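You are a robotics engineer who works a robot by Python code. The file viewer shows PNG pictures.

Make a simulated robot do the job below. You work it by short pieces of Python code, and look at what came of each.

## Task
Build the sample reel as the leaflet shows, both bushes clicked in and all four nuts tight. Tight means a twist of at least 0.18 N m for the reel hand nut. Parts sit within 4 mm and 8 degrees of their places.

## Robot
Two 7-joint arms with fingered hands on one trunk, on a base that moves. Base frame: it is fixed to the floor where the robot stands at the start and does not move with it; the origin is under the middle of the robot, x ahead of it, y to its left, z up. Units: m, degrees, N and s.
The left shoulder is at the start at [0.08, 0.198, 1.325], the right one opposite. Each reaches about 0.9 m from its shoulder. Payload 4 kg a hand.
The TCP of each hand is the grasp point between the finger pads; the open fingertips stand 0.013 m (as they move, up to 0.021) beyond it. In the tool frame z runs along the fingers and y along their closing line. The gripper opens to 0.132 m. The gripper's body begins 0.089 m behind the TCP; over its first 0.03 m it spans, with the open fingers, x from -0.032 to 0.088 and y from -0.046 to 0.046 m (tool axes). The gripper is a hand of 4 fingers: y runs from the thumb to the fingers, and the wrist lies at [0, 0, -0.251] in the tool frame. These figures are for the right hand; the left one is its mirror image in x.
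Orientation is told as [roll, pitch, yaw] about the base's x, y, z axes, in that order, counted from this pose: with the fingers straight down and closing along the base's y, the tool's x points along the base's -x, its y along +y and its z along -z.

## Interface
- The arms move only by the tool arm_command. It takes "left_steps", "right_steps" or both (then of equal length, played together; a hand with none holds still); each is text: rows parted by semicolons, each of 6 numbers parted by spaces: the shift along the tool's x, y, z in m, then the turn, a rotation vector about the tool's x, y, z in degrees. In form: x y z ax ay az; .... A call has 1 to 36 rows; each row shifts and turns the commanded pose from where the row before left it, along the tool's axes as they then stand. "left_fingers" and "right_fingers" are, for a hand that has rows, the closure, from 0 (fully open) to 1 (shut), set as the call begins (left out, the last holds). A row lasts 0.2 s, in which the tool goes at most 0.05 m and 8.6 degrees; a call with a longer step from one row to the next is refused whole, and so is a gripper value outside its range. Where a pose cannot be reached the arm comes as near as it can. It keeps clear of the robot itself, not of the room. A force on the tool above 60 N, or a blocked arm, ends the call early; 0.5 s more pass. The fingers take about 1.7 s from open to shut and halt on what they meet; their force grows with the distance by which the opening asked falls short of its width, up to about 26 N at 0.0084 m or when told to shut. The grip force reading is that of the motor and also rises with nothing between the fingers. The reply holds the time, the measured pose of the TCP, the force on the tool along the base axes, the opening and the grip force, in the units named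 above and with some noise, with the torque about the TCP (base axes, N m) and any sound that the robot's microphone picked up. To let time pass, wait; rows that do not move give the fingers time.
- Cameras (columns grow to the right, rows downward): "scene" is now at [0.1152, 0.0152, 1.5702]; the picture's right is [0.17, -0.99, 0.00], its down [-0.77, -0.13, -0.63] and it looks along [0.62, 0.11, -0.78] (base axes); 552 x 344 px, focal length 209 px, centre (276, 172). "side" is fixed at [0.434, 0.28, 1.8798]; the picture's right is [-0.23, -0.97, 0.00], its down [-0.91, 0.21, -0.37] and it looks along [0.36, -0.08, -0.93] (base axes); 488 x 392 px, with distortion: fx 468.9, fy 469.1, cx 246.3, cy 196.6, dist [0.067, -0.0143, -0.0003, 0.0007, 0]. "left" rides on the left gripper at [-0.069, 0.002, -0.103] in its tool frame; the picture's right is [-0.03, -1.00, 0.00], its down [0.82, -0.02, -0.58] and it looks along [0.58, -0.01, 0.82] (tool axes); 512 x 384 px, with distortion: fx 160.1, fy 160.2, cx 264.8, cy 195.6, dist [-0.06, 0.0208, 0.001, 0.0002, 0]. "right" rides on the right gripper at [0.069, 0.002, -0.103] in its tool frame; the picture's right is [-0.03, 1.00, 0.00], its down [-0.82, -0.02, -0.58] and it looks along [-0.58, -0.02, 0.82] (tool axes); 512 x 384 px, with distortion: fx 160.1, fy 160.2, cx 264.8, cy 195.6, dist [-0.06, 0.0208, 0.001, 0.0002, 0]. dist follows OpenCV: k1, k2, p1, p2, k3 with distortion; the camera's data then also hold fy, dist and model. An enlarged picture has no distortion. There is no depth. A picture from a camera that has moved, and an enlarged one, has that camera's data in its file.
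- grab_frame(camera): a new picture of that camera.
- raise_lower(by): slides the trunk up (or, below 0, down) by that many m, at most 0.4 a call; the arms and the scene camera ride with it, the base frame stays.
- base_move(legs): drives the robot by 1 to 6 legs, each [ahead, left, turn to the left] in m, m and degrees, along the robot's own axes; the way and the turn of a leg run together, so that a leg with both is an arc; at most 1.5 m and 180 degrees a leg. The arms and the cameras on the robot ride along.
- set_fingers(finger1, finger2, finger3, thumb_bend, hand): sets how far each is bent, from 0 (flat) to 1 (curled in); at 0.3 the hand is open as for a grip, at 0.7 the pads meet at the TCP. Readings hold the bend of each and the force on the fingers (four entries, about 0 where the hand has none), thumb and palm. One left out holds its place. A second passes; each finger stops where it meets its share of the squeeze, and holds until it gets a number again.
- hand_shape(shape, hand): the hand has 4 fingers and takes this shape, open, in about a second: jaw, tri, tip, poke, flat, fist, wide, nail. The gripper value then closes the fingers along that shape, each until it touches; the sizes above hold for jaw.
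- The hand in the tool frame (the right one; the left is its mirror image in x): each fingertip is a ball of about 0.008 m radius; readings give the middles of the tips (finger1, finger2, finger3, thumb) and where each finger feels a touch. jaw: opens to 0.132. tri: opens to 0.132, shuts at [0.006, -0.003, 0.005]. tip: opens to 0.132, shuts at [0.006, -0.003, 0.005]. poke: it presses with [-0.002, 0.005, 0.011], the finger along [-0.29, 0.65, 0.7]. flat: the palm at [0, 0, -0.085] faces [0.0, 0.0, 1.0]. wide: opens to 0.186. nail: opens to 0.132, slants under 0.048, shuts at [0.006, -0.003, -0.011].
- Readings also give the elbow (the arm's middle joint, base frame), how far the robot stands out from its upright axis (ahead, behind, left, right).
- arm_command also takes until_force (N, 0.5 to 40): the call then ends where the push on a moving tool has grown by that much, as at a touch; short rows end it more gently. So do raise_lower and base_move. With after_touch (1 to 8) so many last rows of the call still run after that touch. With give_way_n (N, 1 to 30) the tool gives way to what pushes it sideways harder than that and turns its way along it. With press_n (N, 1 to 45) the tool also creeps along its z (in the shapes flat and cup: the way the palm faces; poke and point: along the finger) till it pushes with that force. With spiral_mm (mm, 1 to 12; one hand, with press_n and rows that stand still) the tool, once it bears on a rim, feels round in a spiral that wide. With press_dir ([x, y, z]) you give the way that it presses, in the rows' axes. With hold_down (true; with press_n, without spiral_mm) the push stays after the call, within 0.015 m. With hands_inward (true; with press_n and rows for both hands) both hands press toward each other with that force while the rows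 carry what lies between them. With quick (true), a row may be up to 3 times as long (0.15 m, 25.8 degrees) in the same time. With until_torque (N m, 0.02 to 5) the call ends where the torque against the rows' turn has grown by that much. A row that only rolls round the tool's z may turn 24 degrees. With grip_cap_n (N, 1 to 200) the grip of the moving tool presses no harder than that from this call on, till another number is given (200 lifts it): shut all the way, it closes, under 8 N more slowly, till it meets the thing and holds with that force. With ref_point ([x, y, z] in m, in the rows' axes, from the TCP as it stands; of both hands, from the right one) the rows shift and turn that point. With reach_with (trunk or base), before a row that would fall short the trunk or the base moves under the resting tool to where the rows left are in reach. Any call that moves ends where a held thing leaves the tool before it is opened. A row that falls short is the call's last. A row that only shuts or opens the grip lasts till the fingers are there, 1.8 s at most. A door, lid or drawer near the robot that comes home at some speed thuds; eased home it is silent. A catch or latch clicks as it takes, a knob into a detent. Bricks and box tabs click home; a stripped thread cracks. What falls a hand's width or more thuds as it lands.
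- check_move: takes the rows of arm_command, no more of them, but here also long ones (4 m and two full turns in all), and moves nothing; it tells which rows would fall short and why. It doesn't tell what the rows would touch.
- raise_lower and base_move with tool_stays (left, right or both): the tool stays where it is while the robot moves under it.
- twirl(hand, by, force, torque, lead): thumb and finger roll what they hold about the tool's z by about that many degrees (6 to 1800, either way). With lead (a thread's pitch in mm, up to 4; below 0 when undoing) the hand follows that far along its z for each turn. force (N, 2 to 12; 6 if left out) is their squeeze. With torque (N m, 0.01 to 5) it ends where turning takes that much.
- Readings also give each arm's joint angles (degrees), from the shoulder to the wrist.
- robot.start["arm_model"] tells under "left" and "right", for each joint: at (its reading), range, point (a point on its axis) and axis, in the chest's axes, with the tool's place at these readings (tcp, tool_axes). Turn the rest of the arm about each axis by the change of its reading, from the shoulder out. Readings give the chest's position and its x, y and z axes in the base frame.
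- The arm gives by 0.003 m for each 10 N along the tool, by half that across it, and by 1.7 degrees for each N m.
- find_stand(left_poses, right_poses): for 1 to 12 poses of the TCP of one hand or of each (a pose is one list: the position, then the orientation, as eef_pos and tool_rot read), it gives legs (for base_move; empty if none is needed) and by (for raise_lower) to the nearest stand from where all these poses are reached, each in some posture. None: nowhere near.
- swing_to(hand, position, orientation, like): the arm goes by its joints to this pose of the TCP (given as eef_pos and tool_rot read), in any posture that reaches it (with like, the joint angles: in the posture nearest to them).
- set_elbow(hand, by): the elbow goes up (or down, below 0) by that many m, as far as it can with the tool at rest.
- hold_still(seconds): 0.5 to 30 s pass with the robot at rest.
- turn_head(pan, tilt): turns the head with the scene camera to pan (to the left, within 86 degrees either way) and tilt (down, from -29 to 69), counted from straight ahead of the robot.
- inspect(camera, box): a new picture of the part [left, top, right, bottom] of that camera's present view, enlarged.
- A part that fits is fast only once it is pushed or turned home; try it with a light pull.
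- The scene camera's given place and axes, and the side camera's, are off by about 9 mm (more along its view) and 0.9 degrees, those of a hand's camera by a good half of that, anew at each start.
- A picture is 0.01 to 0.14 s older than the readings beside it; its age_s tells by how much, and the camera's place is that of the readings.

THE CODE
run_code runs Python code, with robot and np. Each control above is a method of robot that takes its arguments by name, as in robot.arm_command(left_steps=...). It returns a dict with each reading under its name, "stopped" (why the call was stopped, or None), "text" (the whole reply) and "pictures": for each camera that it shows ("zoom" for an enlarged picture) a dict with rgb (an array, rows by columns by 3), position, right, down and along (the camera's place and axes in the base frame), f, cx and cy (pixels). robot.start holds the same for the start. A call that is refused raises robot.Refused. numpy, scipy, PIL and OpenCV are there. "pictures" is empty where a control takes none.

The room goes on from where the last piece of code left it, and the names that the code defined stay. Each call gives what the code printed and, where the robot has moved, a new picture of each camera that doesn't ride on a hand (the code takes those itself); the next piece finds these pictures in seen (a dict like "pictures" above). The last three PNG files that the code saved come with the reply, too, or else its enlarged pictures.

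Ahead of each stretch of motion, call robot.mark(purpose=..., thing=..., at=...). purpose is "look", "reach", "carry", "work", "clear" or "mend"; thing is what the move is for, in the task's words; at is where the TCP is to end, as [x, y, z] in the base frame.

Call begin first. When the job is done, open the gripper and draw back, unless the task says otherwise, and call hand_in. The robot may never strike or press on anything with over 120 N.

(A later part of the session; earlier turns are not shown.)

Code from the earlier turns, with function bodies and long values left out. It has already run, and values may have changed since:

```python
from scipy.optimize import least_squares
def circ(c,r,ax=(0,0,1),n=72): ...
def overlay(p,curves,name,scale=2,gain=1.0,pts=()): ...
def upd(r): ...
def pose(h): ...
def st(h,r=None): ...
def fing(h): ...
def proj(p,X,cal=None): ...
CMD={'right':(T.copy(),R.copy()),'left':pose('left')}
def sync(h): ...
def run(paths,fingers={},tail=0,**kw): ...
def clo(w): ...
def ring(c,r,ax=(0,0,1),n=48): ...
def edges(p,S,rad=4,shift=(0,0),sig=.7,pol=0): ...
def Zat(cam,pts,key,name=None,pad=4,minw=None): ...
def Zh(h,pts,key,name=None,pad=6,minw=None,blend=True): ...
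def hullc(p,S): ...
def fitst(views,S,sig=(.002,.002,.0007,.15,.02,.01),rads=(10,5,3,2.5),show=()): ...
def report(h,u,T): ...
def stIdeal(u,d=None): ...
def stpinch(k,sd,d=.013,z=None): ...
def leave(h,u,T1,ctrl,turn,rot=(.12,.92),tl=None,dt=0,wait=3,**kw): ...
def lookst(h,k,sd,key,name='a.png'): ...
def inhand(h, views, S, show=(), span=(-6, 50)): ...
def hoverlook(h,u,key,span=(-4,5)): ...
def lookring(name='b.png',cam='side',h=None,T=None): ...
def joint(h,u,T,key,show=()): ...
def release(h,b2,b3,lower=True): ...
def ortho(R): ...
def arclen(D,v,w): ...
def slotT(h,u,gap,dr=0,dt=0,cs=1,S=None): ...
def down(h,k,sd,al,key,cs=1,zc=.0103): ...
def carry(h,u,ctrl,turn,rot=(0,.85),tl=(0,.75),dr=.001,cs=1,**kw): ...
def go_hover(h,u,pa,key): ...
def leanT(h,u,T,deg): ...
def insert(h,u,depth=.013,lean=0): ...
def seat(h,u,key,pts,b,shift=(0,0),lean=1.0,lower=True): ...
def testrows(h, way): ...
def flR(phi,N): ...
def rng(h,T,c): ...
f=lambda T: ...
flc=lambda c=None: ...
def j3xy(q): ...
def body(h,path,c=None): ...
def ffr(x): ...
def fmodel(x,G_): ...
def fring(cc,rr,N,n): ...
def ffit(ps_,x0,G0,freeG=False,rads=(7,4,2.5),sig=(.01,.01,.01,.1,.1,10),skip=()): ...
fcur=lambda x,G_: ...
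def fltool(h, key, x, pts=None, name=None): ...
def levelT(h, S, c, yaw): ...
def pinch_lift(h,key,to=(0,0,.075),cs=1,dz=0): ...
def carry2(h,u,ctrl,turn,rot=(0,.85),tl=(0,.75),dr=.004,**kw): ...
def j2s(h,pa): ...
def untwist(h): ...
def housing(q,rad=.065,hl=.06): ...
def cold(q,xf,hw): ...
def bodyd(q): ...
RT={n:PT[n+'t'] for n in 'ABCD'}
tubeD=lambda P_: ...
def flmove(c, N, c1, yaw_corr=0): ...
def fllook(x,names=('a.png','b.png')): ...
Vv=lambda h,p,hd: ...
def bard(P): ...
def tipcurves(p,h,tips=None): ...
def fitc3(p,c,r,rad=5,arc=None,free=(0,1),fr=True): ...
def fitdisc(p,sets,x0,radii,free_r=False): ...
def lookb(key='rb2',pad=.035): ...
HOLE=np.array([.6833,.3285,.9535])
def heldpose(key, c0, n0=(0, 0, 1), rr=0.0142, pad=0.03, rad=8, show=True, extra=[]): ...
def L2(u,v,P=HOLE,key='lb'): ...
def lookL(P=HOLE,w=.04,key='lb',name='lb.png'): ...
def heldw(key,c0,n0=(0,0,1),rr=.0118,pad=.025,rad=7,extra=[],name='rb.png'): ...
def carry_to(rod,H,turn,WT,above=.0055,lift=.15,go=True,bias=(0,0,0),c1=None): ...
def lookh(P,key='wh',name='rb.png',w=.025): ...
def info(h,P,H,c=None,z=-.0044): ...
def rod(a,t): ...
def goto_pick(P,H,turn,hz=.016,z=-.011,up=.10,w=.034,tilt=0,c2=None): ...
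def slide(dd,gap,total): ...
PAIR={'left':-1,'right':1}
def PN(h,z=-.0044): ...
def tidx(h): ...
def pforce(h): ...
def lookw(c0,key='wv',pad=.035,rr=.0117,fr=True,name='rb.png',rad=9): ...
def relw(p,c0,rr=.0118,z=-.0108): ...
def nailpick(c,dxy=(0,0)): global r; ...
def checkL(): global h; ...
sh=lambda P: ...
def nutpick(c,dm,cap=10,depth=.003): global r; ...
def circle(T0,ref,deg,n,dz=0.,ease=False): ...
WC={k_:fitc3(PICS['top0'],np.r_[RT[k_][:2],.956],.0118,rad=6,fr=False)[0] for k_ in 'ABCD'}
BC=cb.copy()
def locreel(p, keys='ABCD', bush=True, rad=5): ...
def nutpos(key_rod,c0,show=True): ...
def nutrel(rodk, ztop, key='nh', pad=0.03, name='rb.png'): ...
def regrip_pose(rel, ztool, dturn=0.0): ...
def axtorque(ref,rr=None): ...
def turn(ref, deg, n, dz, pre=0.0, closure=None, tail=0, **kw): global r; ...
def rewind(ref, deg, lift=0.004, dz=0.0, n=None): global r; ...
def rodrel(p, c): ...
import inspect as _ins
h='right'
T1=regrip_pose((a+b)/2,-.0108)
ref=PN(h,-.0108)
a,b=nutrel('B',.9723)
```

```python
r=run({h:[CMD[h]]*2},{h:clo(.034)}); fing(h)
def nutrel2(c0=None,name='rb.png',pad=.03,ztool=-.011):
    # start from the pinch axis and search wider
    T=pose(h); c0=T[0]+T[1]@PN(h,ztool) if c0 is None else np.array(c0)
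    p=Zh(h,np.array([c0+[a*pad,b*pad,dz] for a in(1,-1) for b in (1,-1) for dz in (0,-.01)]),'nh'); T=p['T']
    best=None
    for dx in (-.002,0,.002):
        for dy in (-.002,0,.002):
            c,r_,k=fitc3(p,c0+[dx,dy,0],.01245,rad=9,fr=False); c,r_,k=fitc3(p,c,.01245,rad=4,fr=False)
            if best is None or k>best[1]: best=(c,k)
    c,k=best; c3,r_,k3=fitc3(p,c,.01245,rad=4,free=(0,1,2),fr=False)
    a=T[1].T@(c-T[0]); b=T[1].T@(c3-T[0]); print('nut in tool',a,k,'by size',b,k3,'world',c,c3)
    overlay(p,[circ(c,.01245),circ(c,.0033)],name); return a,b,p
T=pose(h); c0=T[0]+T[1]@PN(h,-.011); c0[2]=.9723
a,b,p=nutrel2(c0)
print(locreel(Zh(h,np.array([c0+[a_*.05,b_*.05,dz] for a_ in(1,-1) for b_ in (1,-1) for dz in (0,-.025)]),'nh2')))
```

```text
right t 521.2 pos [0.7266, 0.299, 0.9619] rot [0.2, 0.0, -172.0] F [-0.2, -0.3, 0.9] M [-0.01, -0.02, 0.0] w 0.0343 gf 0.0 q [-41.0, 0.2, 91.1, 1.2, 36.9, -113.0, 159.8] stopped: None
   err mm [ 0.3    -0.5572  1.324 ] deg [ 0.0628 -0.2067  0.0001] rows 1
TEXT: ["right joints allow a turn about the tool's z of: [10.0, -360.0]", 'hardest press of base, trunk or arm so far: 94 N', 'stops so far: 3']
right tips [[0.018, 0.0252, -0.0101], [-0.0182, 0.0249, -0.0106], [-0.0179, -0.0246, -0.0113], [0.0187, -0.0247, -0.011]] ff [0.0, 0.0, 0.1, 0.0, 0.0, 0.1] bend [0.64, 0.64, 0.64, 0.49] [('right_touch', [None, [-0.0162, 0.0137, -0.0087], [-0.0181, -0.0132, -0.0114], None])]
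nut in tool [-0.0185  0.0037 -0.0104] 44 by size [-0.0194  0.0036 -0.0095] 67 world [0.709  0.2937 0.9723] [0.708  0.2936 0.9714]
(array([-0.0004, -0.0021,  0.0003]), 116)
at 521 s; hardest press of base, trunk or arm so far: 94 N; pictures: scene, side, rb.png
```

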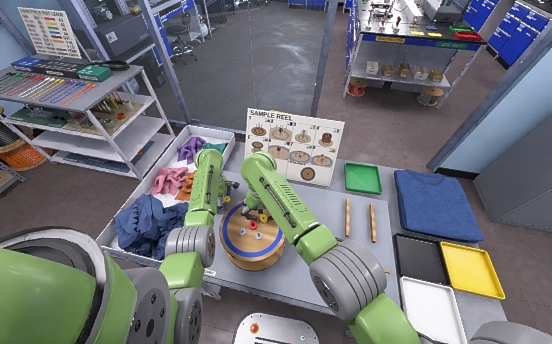

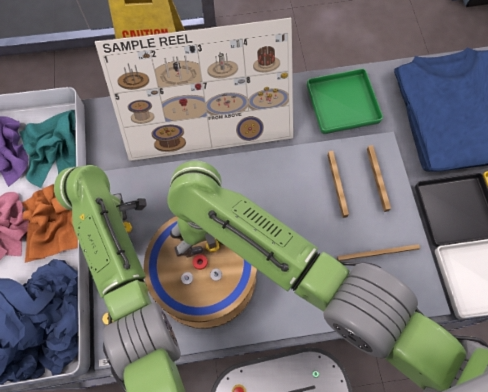

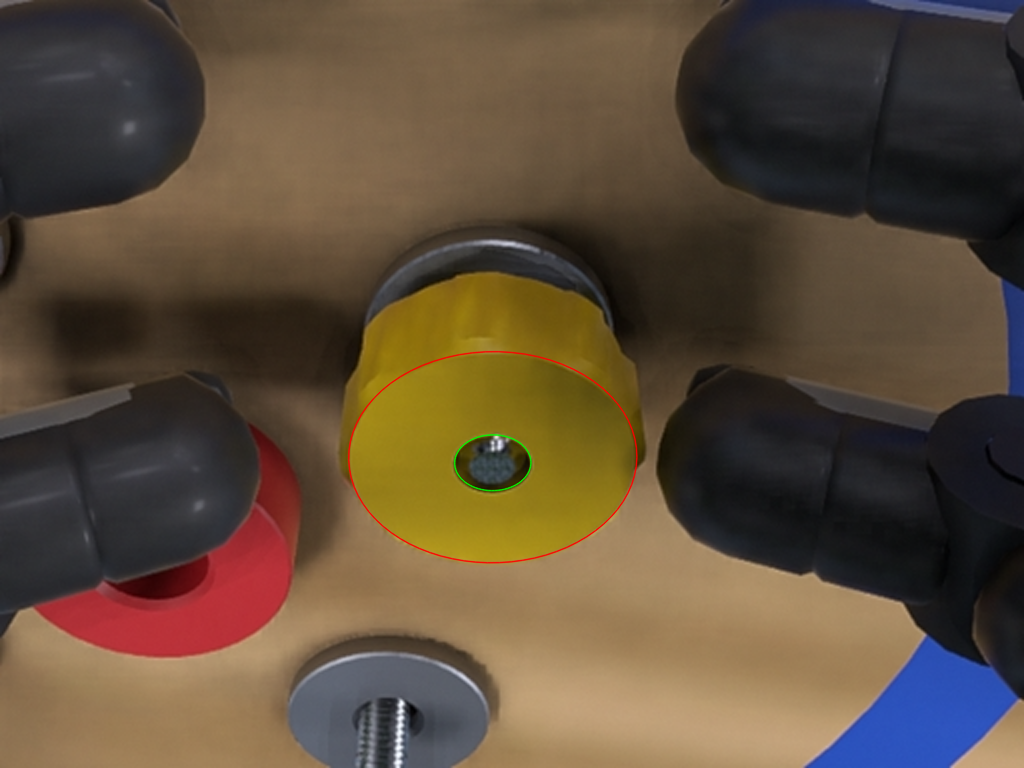

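```python
ps=Zat('side',np.array([np.array(BC)+[a_*.06,b_*.06,.0] for a_ in(1,-1) for b_ in (1,-1)]),'ns')
cb,_,k=fitc3(ps,np.array(BC),.0143,rad=6,fr=False); print('bush',cb-BC,k)
for k_ in 'CD':
    c_,_,k=fitc3(ps,np.array(WC[k_]),.0118,rad=6,fr=False); print(k_,c_-WC[k_],k)
cs,_,k=fitc3(ps,np.array(RT['B']),.01245,rad=6,fr=False); print('nut B',cs-RT['B'],k)
overlay(ps,[circ(BC,.0143),circ(WC['C'],.0118),circ(WC['D'],.0118),circ(RT['B'],.01245)],'sb.png')
ps2=Zat('side',np.array([np.array(HOLE)+[a_*.13,b_*.13,.0] for a_ in(1,-1) for b_ in (1,-1)]),'ns2')
cf,rf,k=fitc3(ps2,np.array(HOLE),.114,rad=6,fr=False); print('flange',cf-HOLE,k)
overlay(ps2,[circ(HOLE,.114)],'sb2.png')
```

```text
bush [-0.0005 -0.0024  0.    ] 70
C [-0.001  -0.0017  0.    ] 72
D [ 0.0003 -0.0018  0.    ] 72
nut B [-0.0001  0.0012  0.    ] 13
flange [-0.0013 -0.0023  0.    ] 36
at 521 s; hardest press of base, trunk or arm so far: 94 N; pictures: sb.png, sb2.png
```

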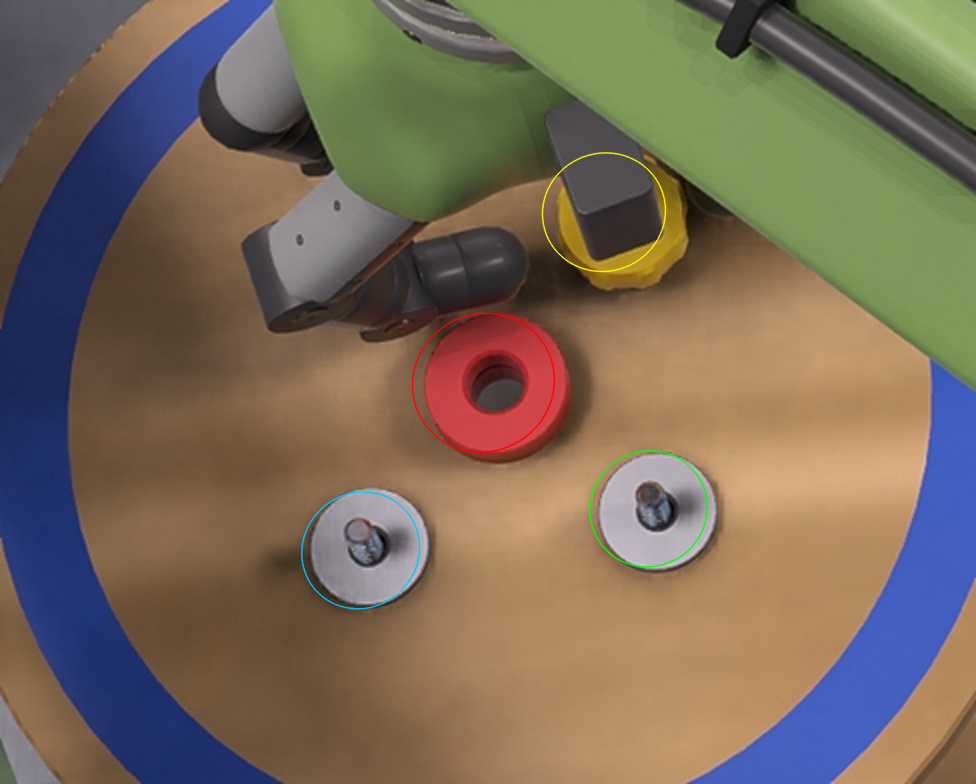

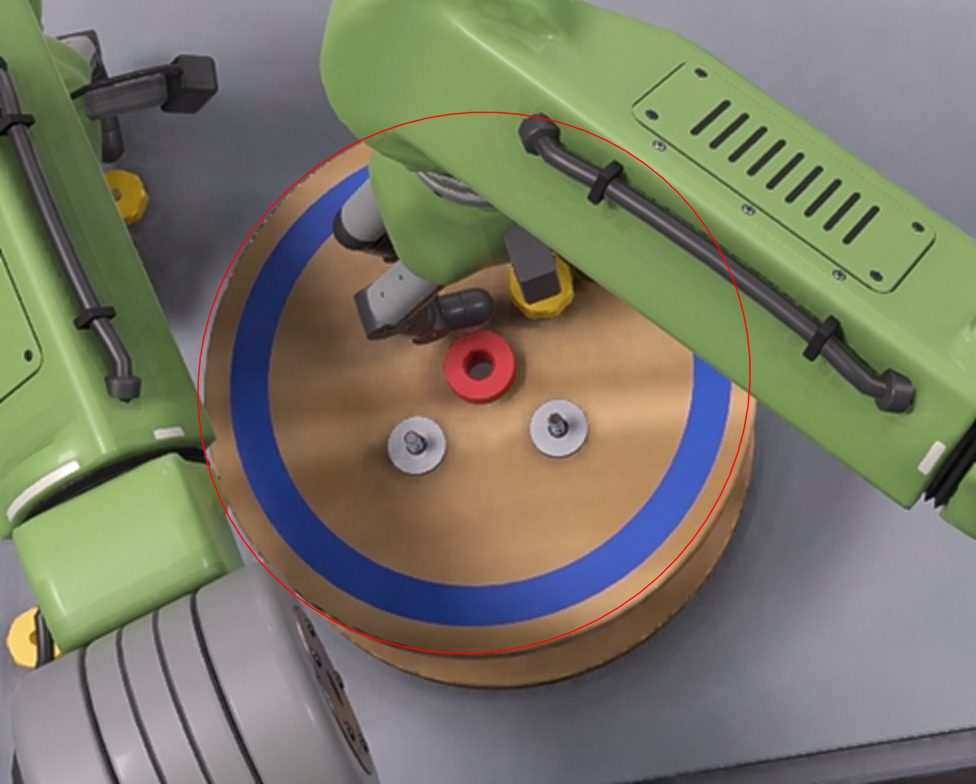

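```python
RT0={k:np.array(v,float) for k,v in RT.items()}; WC0={k:np.array(v,float) for k,v in WC.items()}; BC0=np.array(BC,float); HOLE0=np.array(HOLE,float)
RP=np.zeros(3)
def setreel(x):
    global BC,HOLE,RP
    RP=np.array(x,float); Rz=rod([0,0,1],x[2]); f=lambda P:BC0+Rz@(P-BC0)+[x[0],x[1],0]
    for k in 'ABCD': RT[k]=f(RT0[k]); WC[k]=f(WC0[k])
    BC=f(BC0); HOLE=f(HOLE0)
def fitreel(p,wash='ACD',nuts={},x0=None,rad=8,prior=0.):
    x=np.array(RP if x0 is None else x0,float)
    items=[(WC0[k],.0118) for k in wash]+[(BC0,.0143)]+[(np.r_[RT0[k][:2],z],.01245) for k,z in nuts.items()]
    mv=lambda X,y:BC0+(X-BC0)@rod([0,0,1],y[2]).T+[y[0],y[1],0]
    for it in range(6):
        E=[]
        for c0,r0 in items:
            S0=ring(c0,r0,(0,0,1),72); S=ring(mv(c0[None],x)[0],r0,(0,0,1),72); e,nn,ok,gm=edges(p,S,rad if it<2 else 2.5)
            X0=(S[:,0]-[x[0],x[1],0]-BC0)@rod([0,0,1],x[2])+BC0
            E.append((X0[ok],e[ok],nn[ok]))
        X,e,nn=[np.vstack(a_) for a_ in zip(*E)]
        s=least_squares(lambda y:((proj(p,mv(X,y))-e)*nn).sum(1),x,loss='cauchy',f_scale=.6 if it<2 else .4,x_scale=[1e-3,1e-3,.03]); x=s.x
    print('reel shift mm',np.round(x[:2]*1e3,2),'turn deg',round(np.degrees(x[2]),2),'inl',int((np.abs(s.fun)<.6).sum()),'/',72*len(items)); return x
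def sidereel(wash='ACD',nuts={},show=False,upd_=True):
    ps=Zat('side',np.array([np.array(BC)+[a_*.06,b_*.06,.0] for a_ in(1,-1) for b_ in (1,-1)]),'ns')
    x=fitreel(ps,wash,nuts)
    if upd_: setreel(x)
    if show: overlay(ps,[circ(BC,.0143)]+[circ(WC[k],.0118) for k in wash]+[circ(np.r_[RT[k][:2],z],.01245) for k,z in nuts.items()],'sb.png')
    return x
x=fitreel(ps,'CD',x0=[-.0005,-.0022,-.02]); setreel(x); print(RT)
def rewind2(rel,deg,lift=.008,ztool=-.0095,n=None,closure=None):
    # open hand: centre over the nut seen at rel, back by deg, raised on the way, and down so its top lies at ztool
    global r
    T0=CMD[h]; ref=PN(h,0.); P0=T0[0]+T0[1]@ref; Pn=T0[0]+T0[1]@np.r_[rel[:2],0]; dz=rel[2]-ztool
    n=n or int(np.ceil(abs(deg)/24.+1.2)); w=np.ones(n); w[0]=.25; w[1]=.8; w[-1]=.5; w/=w.sum(); ang=np.r_[0,np.cumsum(w)]*deg
    z=np.r_[0,lift*.7,[lift]*(n-3),lift*.6-dz*.4,-dz]; path=[]
    for i in range(n+1):
        R_=rod([0,0,1],np.radians(ang[i]))@T0[1]; P=(P0 if i==0 else Pn)+[0,0,z[i]]; path.append((P-R_@ref,R_))
    r=run({h:path},{} if closure is None else {h:closure},quick=True)
robot.mark(purpose='work',thing='reel hand nut',at=list(CMD[h][0]))
sync(h)
rewind2((a+b)/2,320,ztool=-.0092)
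T=pose(h); c0=T[0]+T[1]@PN(h,-.0092); 
a,b,p=nutrel2(c0)
```

```text
reel shift mm [-0.41 -2.39] turn deg -1.3 inl 210 / 216
{'A': array([0.7145, 0.3519, 0.972 ]), 'B': array([0.7093, 0.2945, 0.972 ]), 'C': array([0.6517, 0.2997, 0.972 ]), 'D': array([0.6568, 0.3572, 0.972 ])}
right t 524.9 pos [0.724, 0.2833, 0.9614] rot [0.0, -0.1, 148.4] F [0.8, -0.5, -0.3] M [0.03, -0.01, 0.02] w 0.0343 gf 0.0 q [-39.5, 1.9, 54.3, 56.4, 60.0, -147.7, -139.1] stopped: None
   err mm [ 0.3683  0.0684 -1.2947] deg [ 0.2227 -0.0204  0.3998] rows 15
TEXT: ["right joints allow a turn about the tool's z of: [330.0, -40.0]", 'hardest press of base, trunk or arm so far: 94 N', 'stops so far: 3']
nut in tool [-0.0198 -0.0021 -0.008 ] 37 by size [-0.0185 -0.0022 -0.0095] 69 world [0.7083 0.2953 0.9706] [0.7094 0.2946 0.9722]
at 525 s; hardest press of base, trunk or arm so far: 94 N; pictures: scene, side, rb.png
```

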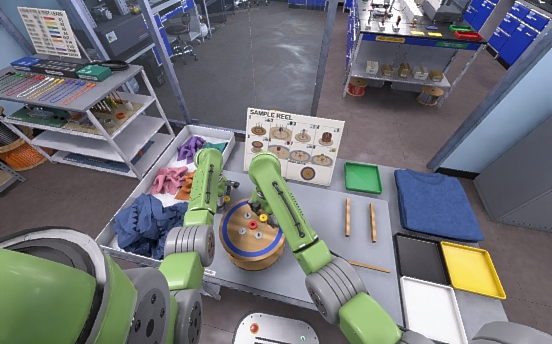

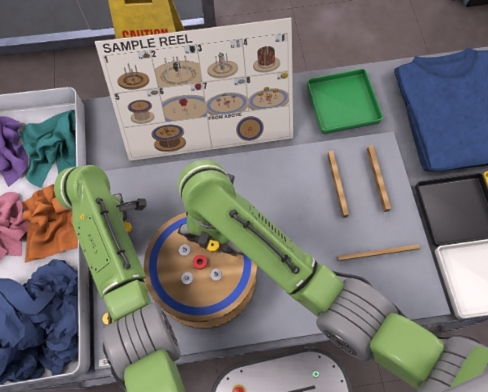

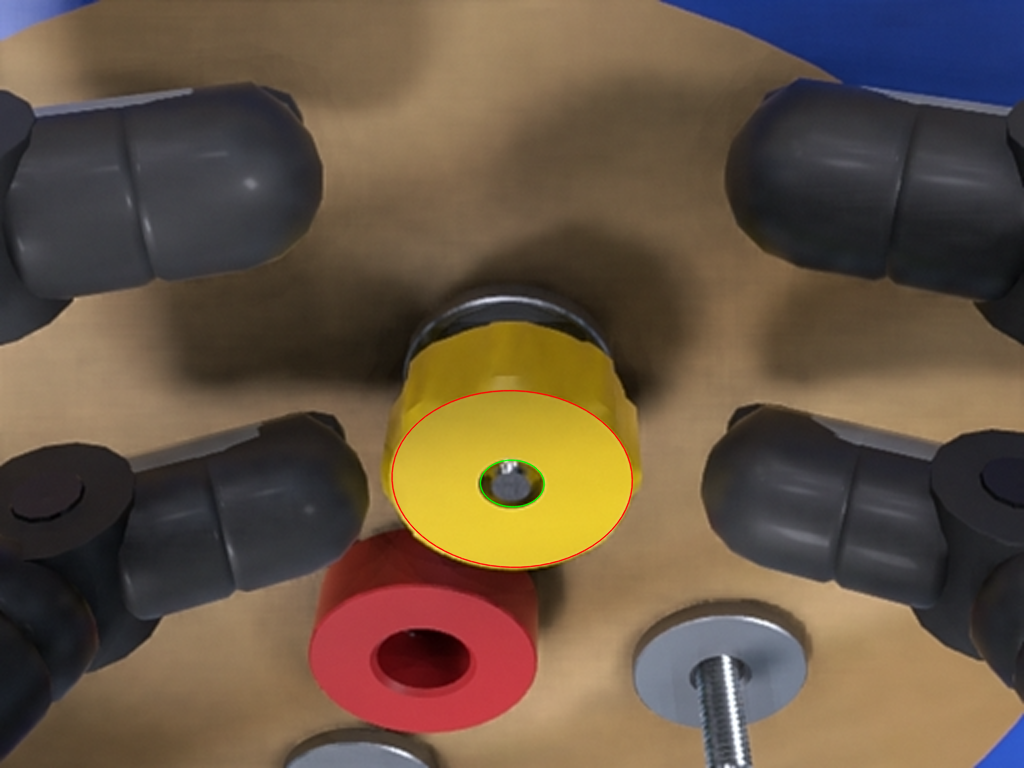

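```python
T1=regrip_pose(b,-.0086)
robot.mark(purpose='work',thing='reel hand nut',at=list(T1[0]))
r=run({h:[CMD[h],T1]},{h:1.0},tail=7,grip_cap_n=13); fing(h)
ref=PN(h,-.0108)
print('torque before',axtorque(np.array([ref[0],ref[1],0])))
a,b,p=nutrel2(np.r_[RT['B'][:2],.9722])
```

```text
right t 526.9 pos [0.7245, 0.2849, 0.9622] rot [0.0, -0.1, 148.2] F [-0.6, 0.7, 0.0] M [-0.03, -0.01, 0.01] w 0.0078 gf 0.7 q [-39.6, 2.4, 54.0, 56.1, 59.8, -147.4, -139.1] stopped: None
   err mm [ 0.1634 -0.4332 -1.3647] deg [ 0.2226 -0.0208  0.1998] rows 8
TEXT: ["right joints allow a turn about the tool's z of: [330.0, -40.0]", 'hardest press of base, trunk or arm so far: 94 N', 'stops so far: 3']
right tips [[0.0175, 0.0057, -0.0109], [-0.0179, 0.0216, -0.0111], [-0.0185, -0.0215, -0.0098], [0.0184, -0.0082, -0.0102]] ff [0.1, 0.5, 0.2, 0.0, 0.1, 0.0] bend [0.75, 0.68, 0.67, 0.62] [('right_touch', [None, [-0.0178, 0.0134, -0.0103], None, None])]
torque before 0.01501751769814419
nut in tool [-0.0188  0.0002 -0.009 ] 70 by size [-0.0186  0.0002 -0.0091] 71 world [0.7087 0.295  0.9722] [0.7088 0.2949 0.9723]
at 527 s; hardest press of base, trunk or arm so far: 94 N; pictures: scene, side, rb.png
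```

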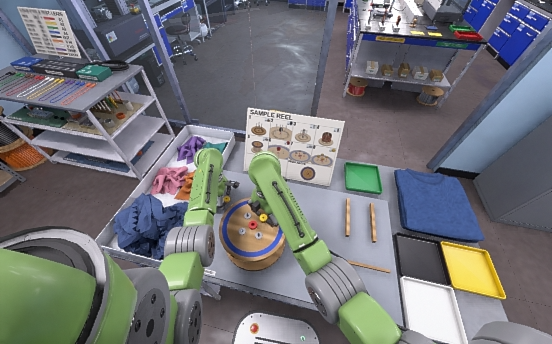

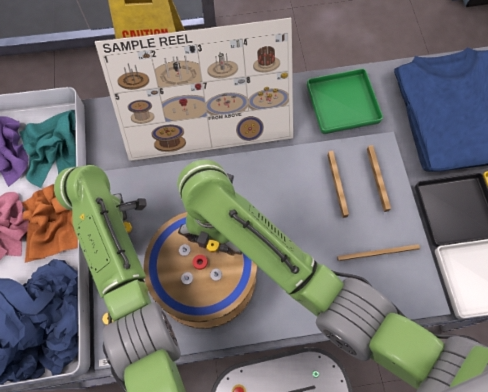

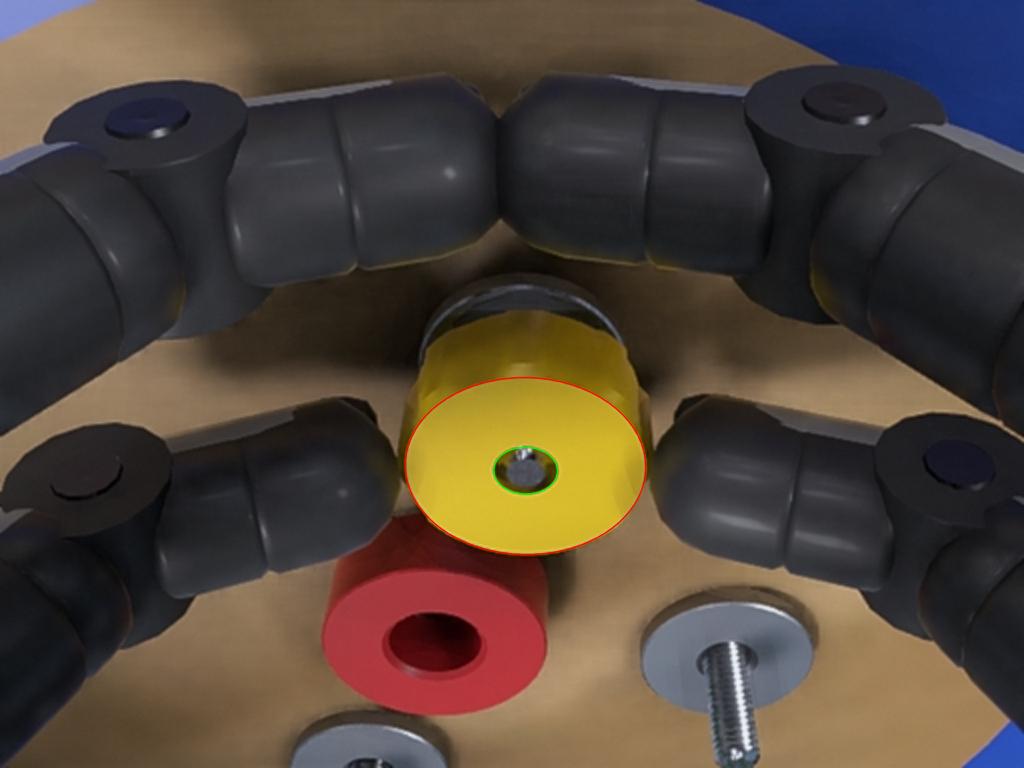

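```python
rr=robot.grab_frame(camera='right'); print(rr.get('clock'),rr.get('right_finger forces'),rr.get('right_gripper_force'),rr.get('right_fingertips'))
ff=rr.get('right_finger forces')
if ff is None or min(ff[1],ff[2])<6:
    r=run({h:[CMD[h]]*2},{h:1.0},grip_cap_n=13); fing(h)
else: upd(rr)
if min(pforce(h))>6:
    ref=np.array([-.0185,0.0002,-.009])
    r=turn(ref,320,30,.0009,pre=0,until_torque=.16,quick=True); fing(h)
    x=sidereel('CD',show=True)
```

```text
None None None None
right t 529.3 pos [0.7243, 0.2851, 0.962] rot [0.0, -0.1, 148.2] F [-1.4, 1.3, -1.1] M [-0.03, -0.06, 0.03] w 0.0072 gf 13.3 q [-39.7, 2.4, 54.0, 56.2, 59.8, -147.4, -139.1] stopped: None
   err mm [-0.0366 -0.2332 -1.5647] deg [ 0.2226 -0.0208  0.1998] rows 1
TEXT: ["right joints allow a turn about the tool's z of: [330.0, -40.0]", 'hardest press of base, trunk or arm so far: 94 N', 'stops so far: 3']
right tips [[0.0178, 0.0027, -0.0125], [-0.0185, 0.019, -0.0115], [-0.018, -0.0183, -0.0111], [0.017, -0.0078, -0.0112]] ff [0.0, 9.7, 9.7, 0.0, 0.1, 0.0] bend [0.77, 0.7, 0.69, 0.61] [('right_touch', [None, [-0.0178, 0.0131, -0.01], [-0.0172, -0.0136, -0.0095], None])]
right t 535.7 pos [0.7284, 0.2977, 0.9639] rot [0.0, -0.2, -172.3] F [3.6, 0.2, 1.2] M [0.01, 0.06, 0.07] w 0.0069 gf 13.0 q [-40.6, 0.5, 91.6, 1.1, 37.7, -114.2, 160.4] stopped: None
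   turned 320.5 axis at [0.7101 0.295  0.964 ] axis torque 0.064 ff [0.0, 10.0, 9.4, 0.0, 0.0, 0.1] ["right joints allow a turn about the tool's z of: [10.0, -360.0]"]
right tips [[0.0178, 0.0027, -0.0125], [-0.0185, 0.019, -0.0115], [-0.0186, -0.017, -0.0113], [0.017, -0.0078, -0.0112]] ff [0.0, 10.0, 9.4, 0.0, 0.0, 0.1] bend [0.77, 0.7, 0.71, 0.85] [('right_touch', [None, [-0.0191, 0.0132, -0.006], [-0.0174, -0.0122, -0.0057], None])]
reel shift mm [-0.45 -2.42] turn deg -1.31 inl 210 / 216
at 536 s; hardest press of base, trunk or arm so far: 94 N; pictures: scene, side, sb.png
```

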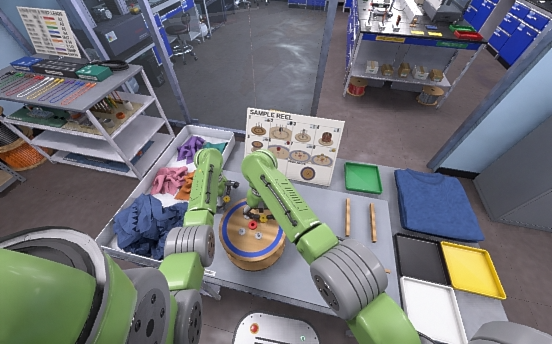

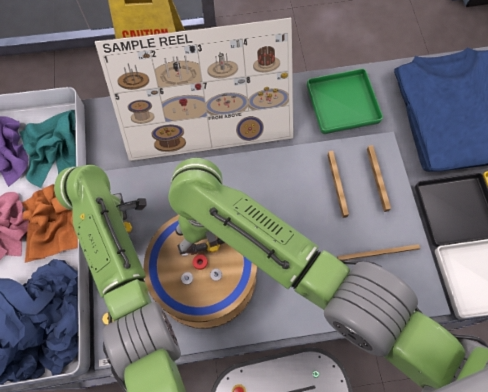

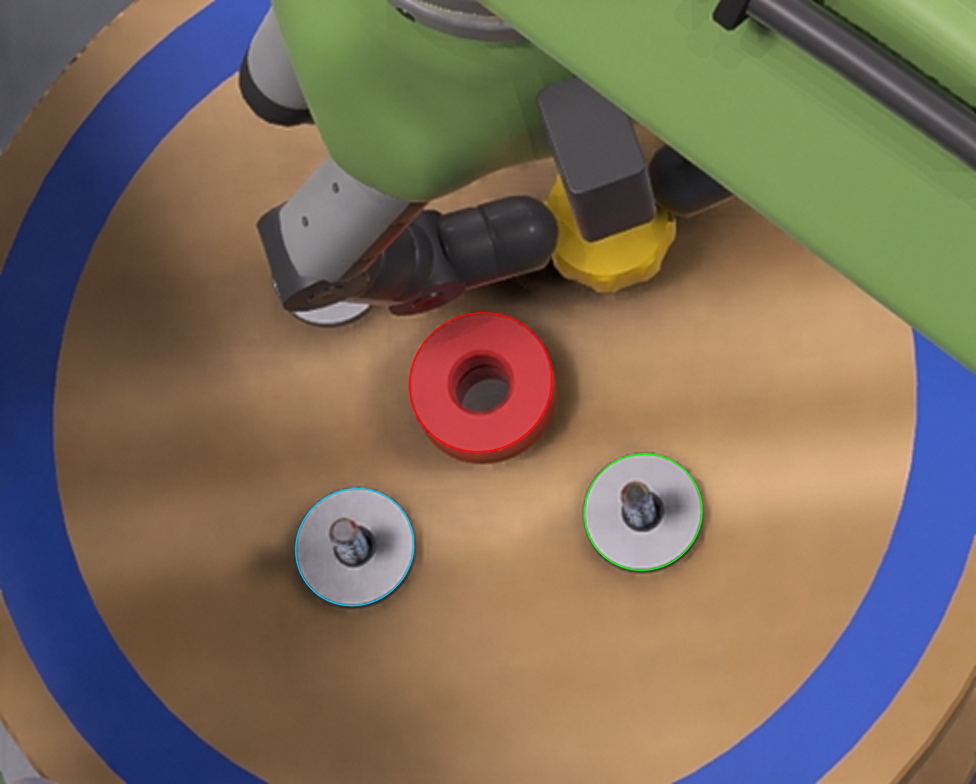

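```python
r=run({h:[CMD[h]]*2},{h:clo(.035)})
a,b,p=nutrel2(np.r_[RT['B'][:2],.9713],name='rb0.png')
rewind2(b,320,ztool=-.0125)
a,b,p=nutrel2(np.r_[RT['B'][:2],.9713])
```

```text
right t 539.8 pos [0.7288, 0.2973, 0.9644] rot [0.2, -0.4, -172.6] F [-0.8, 0.0, 0.6] M [-0.02, 0.02, 0.0] w 0.0348 gf 0.0 q [-40.5, 1.0, 91.0, 1.2, 37.9, -114.6, 160.8] stopped: None
   err mm [ 1.9679 -0.4371  1.7766] deg [-0.0827  0.2627 -0.5996] rows 1
TEXT: ["right joints allow a turn about the tool's z of: [10.0, -360.0]", 'hardest press of base, trunk or arm so far: 94 N', 'stops so far: 3']
nut in tool [-0.0206  0.0012 -0.0065] 42 by size [-0.0216  0.0011 -0.0056] 63 world [0.7082 0.2939 0.9713] [0.7072 0.2938 0.9704]
right t 543.5 pos [0.7207, 0.2845, 0.9564] rot [0.0, -0.2, 148.4] F [-0.4, 0.0, -0.1] M [0.02, 0.0, -0.01] w 0.0349 gf 0.1 q [-39.9, 1.8, 53.8, 56.7, 59.5, -146.9, -139.3] stopped: None
   err mm [-0.1807  0.4389  0.6776] deg [ 0.1679 -0.02    0.3997] rows 15
TEXT: ["right joints allow a turn about the tool's z of: [330.0, -40.0]", 'hardest press of base, trunk or arm so far: 94 N', 'stops so far: 3']
nut in tool [-0.0155 -0.0017 -0.0147] 63 by size [-0.0155 -0.0017 -0.0147] 63 world [0.7089 0.2942 0.9713] [0.7089 0.2943 0.9713]
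at 543 s; hardest press of base, trunk or arm so far: 94 N; pictures: scene, side, rb0.png, rb.png
```

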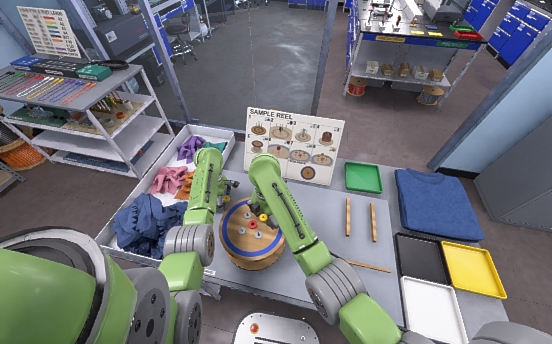

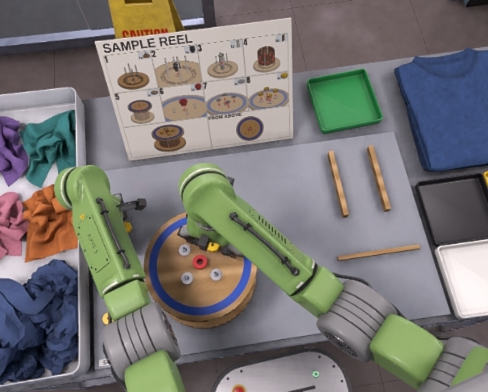

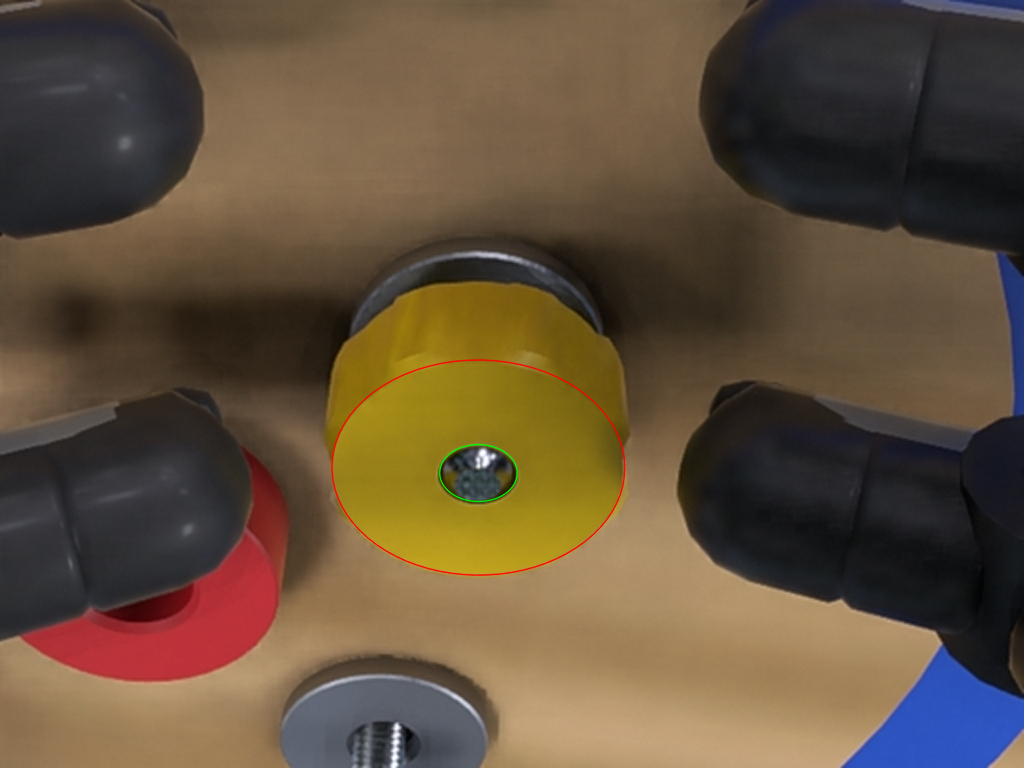

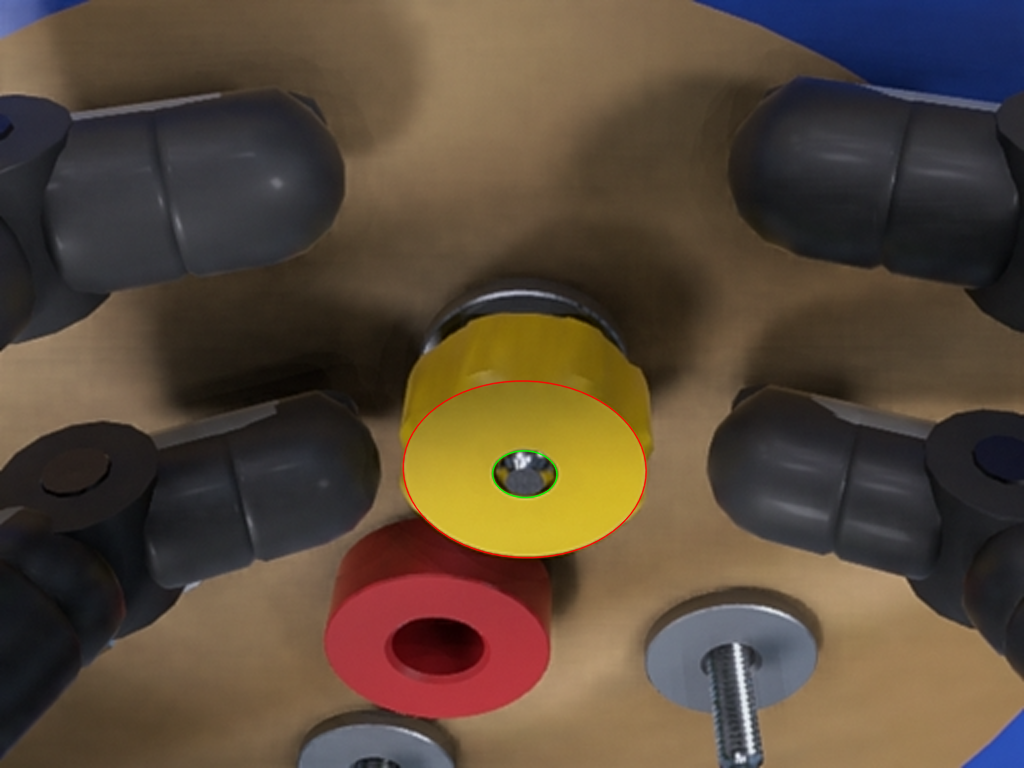

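```python
T1=regrip_pose(b,-.013)
robot.mark(purpose='work',thing='reel hand nut',at=list(T1[0]))
r=run({h:[CMD[h],T1]},{h:1.0},tail=9,grip_cap_n=15); fing(h)
a,b,p=nutrel2(np.r_[RT['B'][:2],.9713],name='rb0.png')
ref=np.r_[(b[:2]+PN(h)[:2])/2,0]
print('torque before',axtorque(ref),ref)
if min(pforce(h))>6:
    r=turn(ref,150,25,.0003,pre=0,until_torque=.17); fing(h)
    a,b,p=nutrel2(np.r_[RT['B'][:2],.9710])
    x=sidereel('CD')
```

```text
right t 545.9 pos [0.7236, 0.2859, 0.9581] rot [0.0, -0.2, 148.3] F [-0.2, 0.0, -1.2] M [-0.05, -0.01, -0.02] w 0.0075 gf 15.0 q [-39.7, 2.4, 53.7, 56.2, 59.5, -147.0, -139.3] stopped: None
   err mm [-0.2992  1.7618  0.6921] deg [ 0.1678 -0.0202  0.2997] rows 10
TEXT: ["right joints allow a turn about the tool's z of: [330.0, -40.0]", 'hardest press of base, trunk or arm so far: 94 N', 'stops so far: 3']
right tips [[0.0179, 0.0036, -0.0111], [-0.0179, 0.0177, -0.0111], [-0.0178, -0.0192, -0.0106], [0.0176, -0.0078, -0.0105]] ff [0.0, 4.8, 4.6, 0.1, 0.0, 0.0] bend [0.76, 0.7, 0.69, 0.61] [('right_touch', [None, [-0.0177, 0.0121, -0.0114], [-0.0194, -0.0136, -0.0113], None])]
nut in tool [-0.0187  0.0003 -0.0128] 54 by size [-0.018   0.0003 -0.0136] 58 world [0.7078 0.2949 0.9713] [0.7084 0.2945 0.9721]
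torque before -0.021861250600187634 [-0.018   0.0002  0.    ]
at 546 s; hardest press of base, trunk or arm so far: 94 N; pictures: scene, side, rb0.png
```

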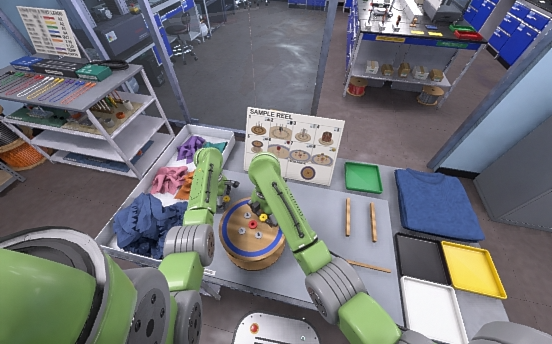

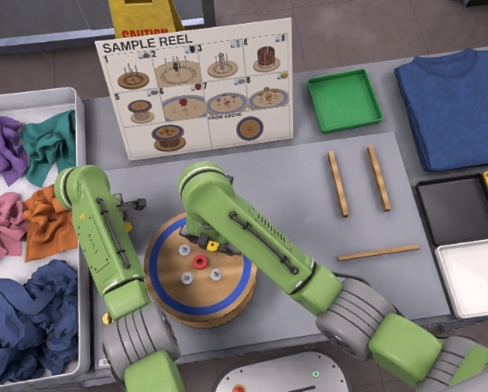

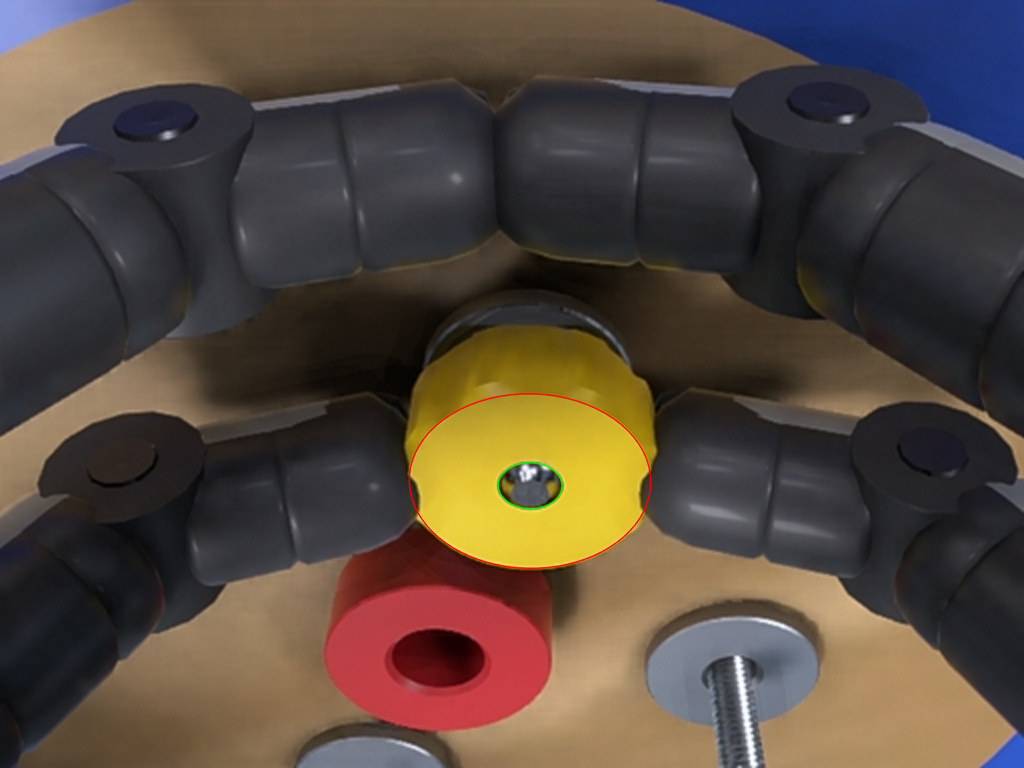

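```python
r=turn(ref,150,25,.0003,pre=0,until_torque=.17); fing(h)
a,b,p=nutrel2(np.r_[RT['B'][:2],.9710])
x=sidereel('CD')
```

```text
right t 554.1 pos [0.6917, 0.2908, 0.9589] rot [-0.2, 0.4, 10.0] F [0.0, 1.3, -0.8] M [-0.01, 0.02, 0.0] w 0.0054 gf 14.9 q [-42.9, -11.1, 82.9, 31.4, 47.4, -130.4, -9.9] stopped: stopped in row 24 (right hand): the torque grew by the amount asked; the commanded pose is now the measured one
   turned 138.3 axis at [0.7094 0.2941 0.9588] axis torque -0.023 ff [0.0, 12.1, 9.9, 0.0, 0.1, 0.0] ["right joints allow a turn about the tool's z of: [180.0, -190.0]"]
right tips [[0.0179, 0.0017, -0.0115], [-0.0179, 0.0177, -0.0111], [-0.0184, -0.017, -0.0115], [0.0179, -0.0073, -0.0122]] ff [0.0, 12.1, 9.9, 0.0, 0.1, 0.0] bend [0.77, 0.7, 0.7, 0.86] [('right_touch', [None, [-0.0188, 0.0131, -0.0038], [-0.0177, -0.012, -0.0033], None])]
nut in tool [-0.0198  0.0005 -0.012 ] 57 by size [-0.0195  0.0005 -0.0123] 60 world [0.7113 0.2945 0.971 ] [0.7111 0.2945 0.9713]
reel shift mm [-0.3  -2.53] turn deg -1.41 inl 138 / 216
at 554 s; hardest press of base, trunk or arm so far: 94 N; pictures: scene, side, rb.png
```

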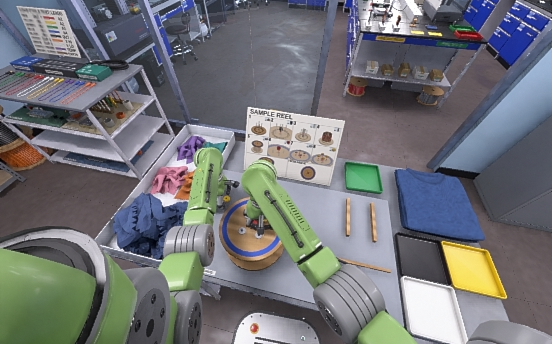

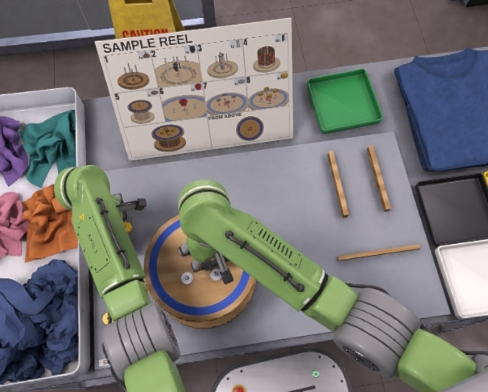

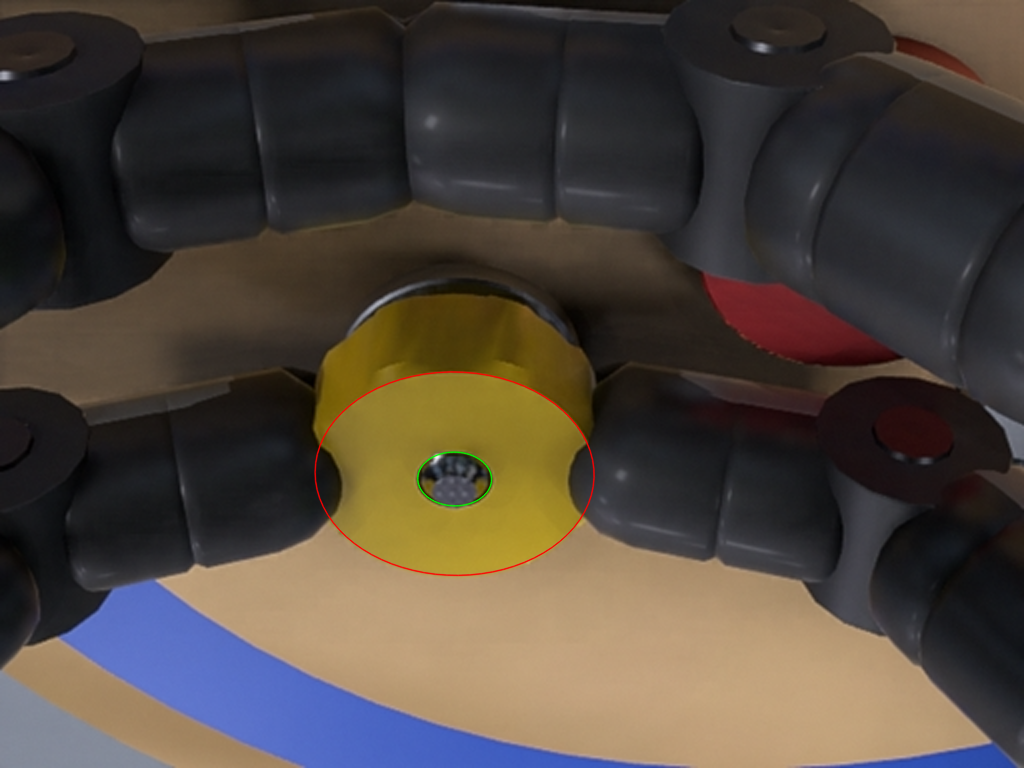

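```python
ref=np.array([-.0188,.0003,0])
r=turn(ref,6,3,0,tail=4,until_torque=.32); fing(h)
print(r['text'])
```

```text
right t 556.4 pos [0.6915, 0.294, 0.9578] rot [0.1, 0.5, 4.0] F [3.2, 0.1, 0.9] M [-0.04, -0.04, 0.18] w 0.0055 gf 14.9 q [-43.2, -11.3, 83.7, 30.4, 46.8, -129.4, -4.4] stopped: None
   turned 6.0 axis at [0.7102 0.2956 0.9576] axis torque 0.183 ff [0.0, 12.2, 13.7, 0.0, 0.0, 0.0] ['left_mean force: [0.03, -0.08, 0.05]', 'right_mean force: [2.41, -0.09, 1.16]', "right joints allow a turn about the tool's z of: [180.0, -190.0]"]
right tips [[0.0179, 0.0017, -0.0115], [-0.0179, 0.0177, -0.0111], [-0.0184, -0.018, -0.0112], [0.0179, -0.0073, -0.0122]] ff [0.0, 12.2, 13.7, 0.0, 0.0, 0.0] bend [0.77, 0.7, 0.7, 0.86] [('right_touch', [None, [-0.0227, 0.0131, -0.0034], [-0.014, -0.0127, -0.0038], None])]
clock: 556.4
left_eef_pos: [0.8299, 0.5042, 0.8406]
left_tool_rot: [-0.2, 0.1, -90.3]
left_contact_force: [-0.9, -1.3, 0.3]
left_mean force: [0.03, -0.08, 0.05]
left_moment: [0.01, -0.01, -0.01]
left_grip_width: 0.0363
left_gripper_force: 0.1
left_shape: nail
left_bend: [0.63, 0.63, 0.63, 0.49]
left_finger forces: [0.0, 0.1, 0.0, 0.1, 0.1, 0.0]
left_fingertips: [[-0.0181, 0.0269, -0.0099], [0.0182, 0.0262, -0.0105], [0.0182, -0.0257, -0.0114], [-0.0188, -0.0257, -0.0102]]
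left_joint angles: [14.5, 4.5, 50.3, 36.2, 35.9, -110.9, 21.4]
left_elbow: [0.5311, 0.4289, 1.1263]
right_eef_pos: [0.6915, 0.294, 0.9578]
right_tool_rot: [0.1, 0.5, 4.0]
right_contact_force: [3.2, 0.1, 0.9]
right_mean force: [2.41, -0.09, 1.16]
right_moment: [-0.04, -0.04, 0.18]
right_grip_width: 0.0055
right_gripper_force: 14.9
right_shape: nail
right_bend: [0.77, 0.7, 0.7, 0.86]
right_finger forces: [0.0, 12.2, 13.7, 0.0, 0.0, 0.0]
right_fingertips: [[0.0179, 0.0017, -0.0115], [-0.0179, 0.0177, -0.0111], [-0.0184, -0.018, -0.0112], [0.0179, -0.0073, -0.0122]]
right_touch: [-, [-0.0227, 0.0131, -0.0034], [-0.014, -0.0127, -0.0038], -]
right_joint angles: [-43.2, -11.3, 83.7, 30.4, 46.8, -129.4, -4.4]
right_elbow: [0.4627, 0.0834, 1.1754]
right joints allow a turn about the tool's z of: [180.0, -190.0]
trunk travel left (down, up): [-0.769, 0.071]
robot x, y, heading: [0.2812, 0.188, -0.1]
stands out: [0.619, 0.275, 0.376, 0.298]
chest position: [0.2892, 0.1887, 1.3598]
chest axes: [[1.0, -0.0037, -0.0026], [0.0037, 1.0, -0.001], [0.0026, 0.001, 1.0]]
head pan, tilt: [9.8, 51.0]
hardest press of base, trunk or arm so far: 94 N
stops so far: 3
at 556 s; hardest press of base, trunk or arm so far: 94 N; pictures: scene, side
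```

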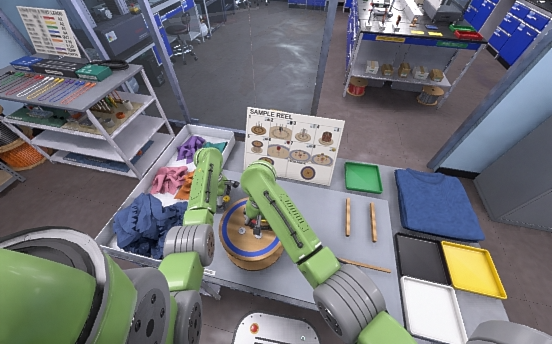

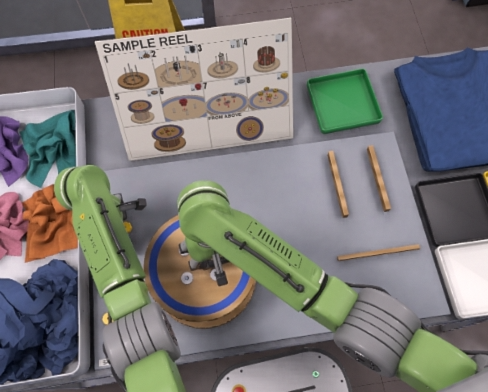

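```python
r=turn(ref,6,3,0,tail=4,until_torque=.2); fing(h)
x=sidereel('CD',upd_=False)
```

```text
right t 557.9 pos [0.6912, 0.2946, 0.9589] rot [-0.3, 0.5, -1.8] F [0.4, -0.4, 1.7] M [-0.01, 0.0, 0.23] w 0.0055 gf 15.0 q [-43.3, -10.5, 84.1, 28.7, 46.4, -128.8, 1.1] stopped: None
   turned 5.8 axis at [0.71   0.2943 0.9587] axis torque 0.237 ff [0.0, 12.1, 13.7, 0.0, 0.1, 0.0] ['left_mean force: [-0.32, 0.04, 0.06]', 'right_mean force: [0.25, -0.33, 1.57]', "right joints allow a turn about the tool's z of: [170.0, -200.0]"]
right tips [[0.0179, 0.0017, -0.0115], [-0.0179, 0.0177, -0.0111], [-0.0184, -0.018, -0.0112], [0.0179, -0.0073, -0.0122]] ff [0.0, 12.1, 13.7, 0.0, 0.1, 0.0] bend [0.77, 0.7, 0.7, 0.86] [('right_touch', [None, [-0.0227, 0.0124, -0.0035], [-0.0134, -0.0127, -0.0037], None])]
reel shift mm [-0.26 -2.46] turn deg -1.5 inl 114 / 216
at 558 s; hardest press of base, trunk or arm so far: 94 N; pictures: scene, side, 1339_zoom.png
```

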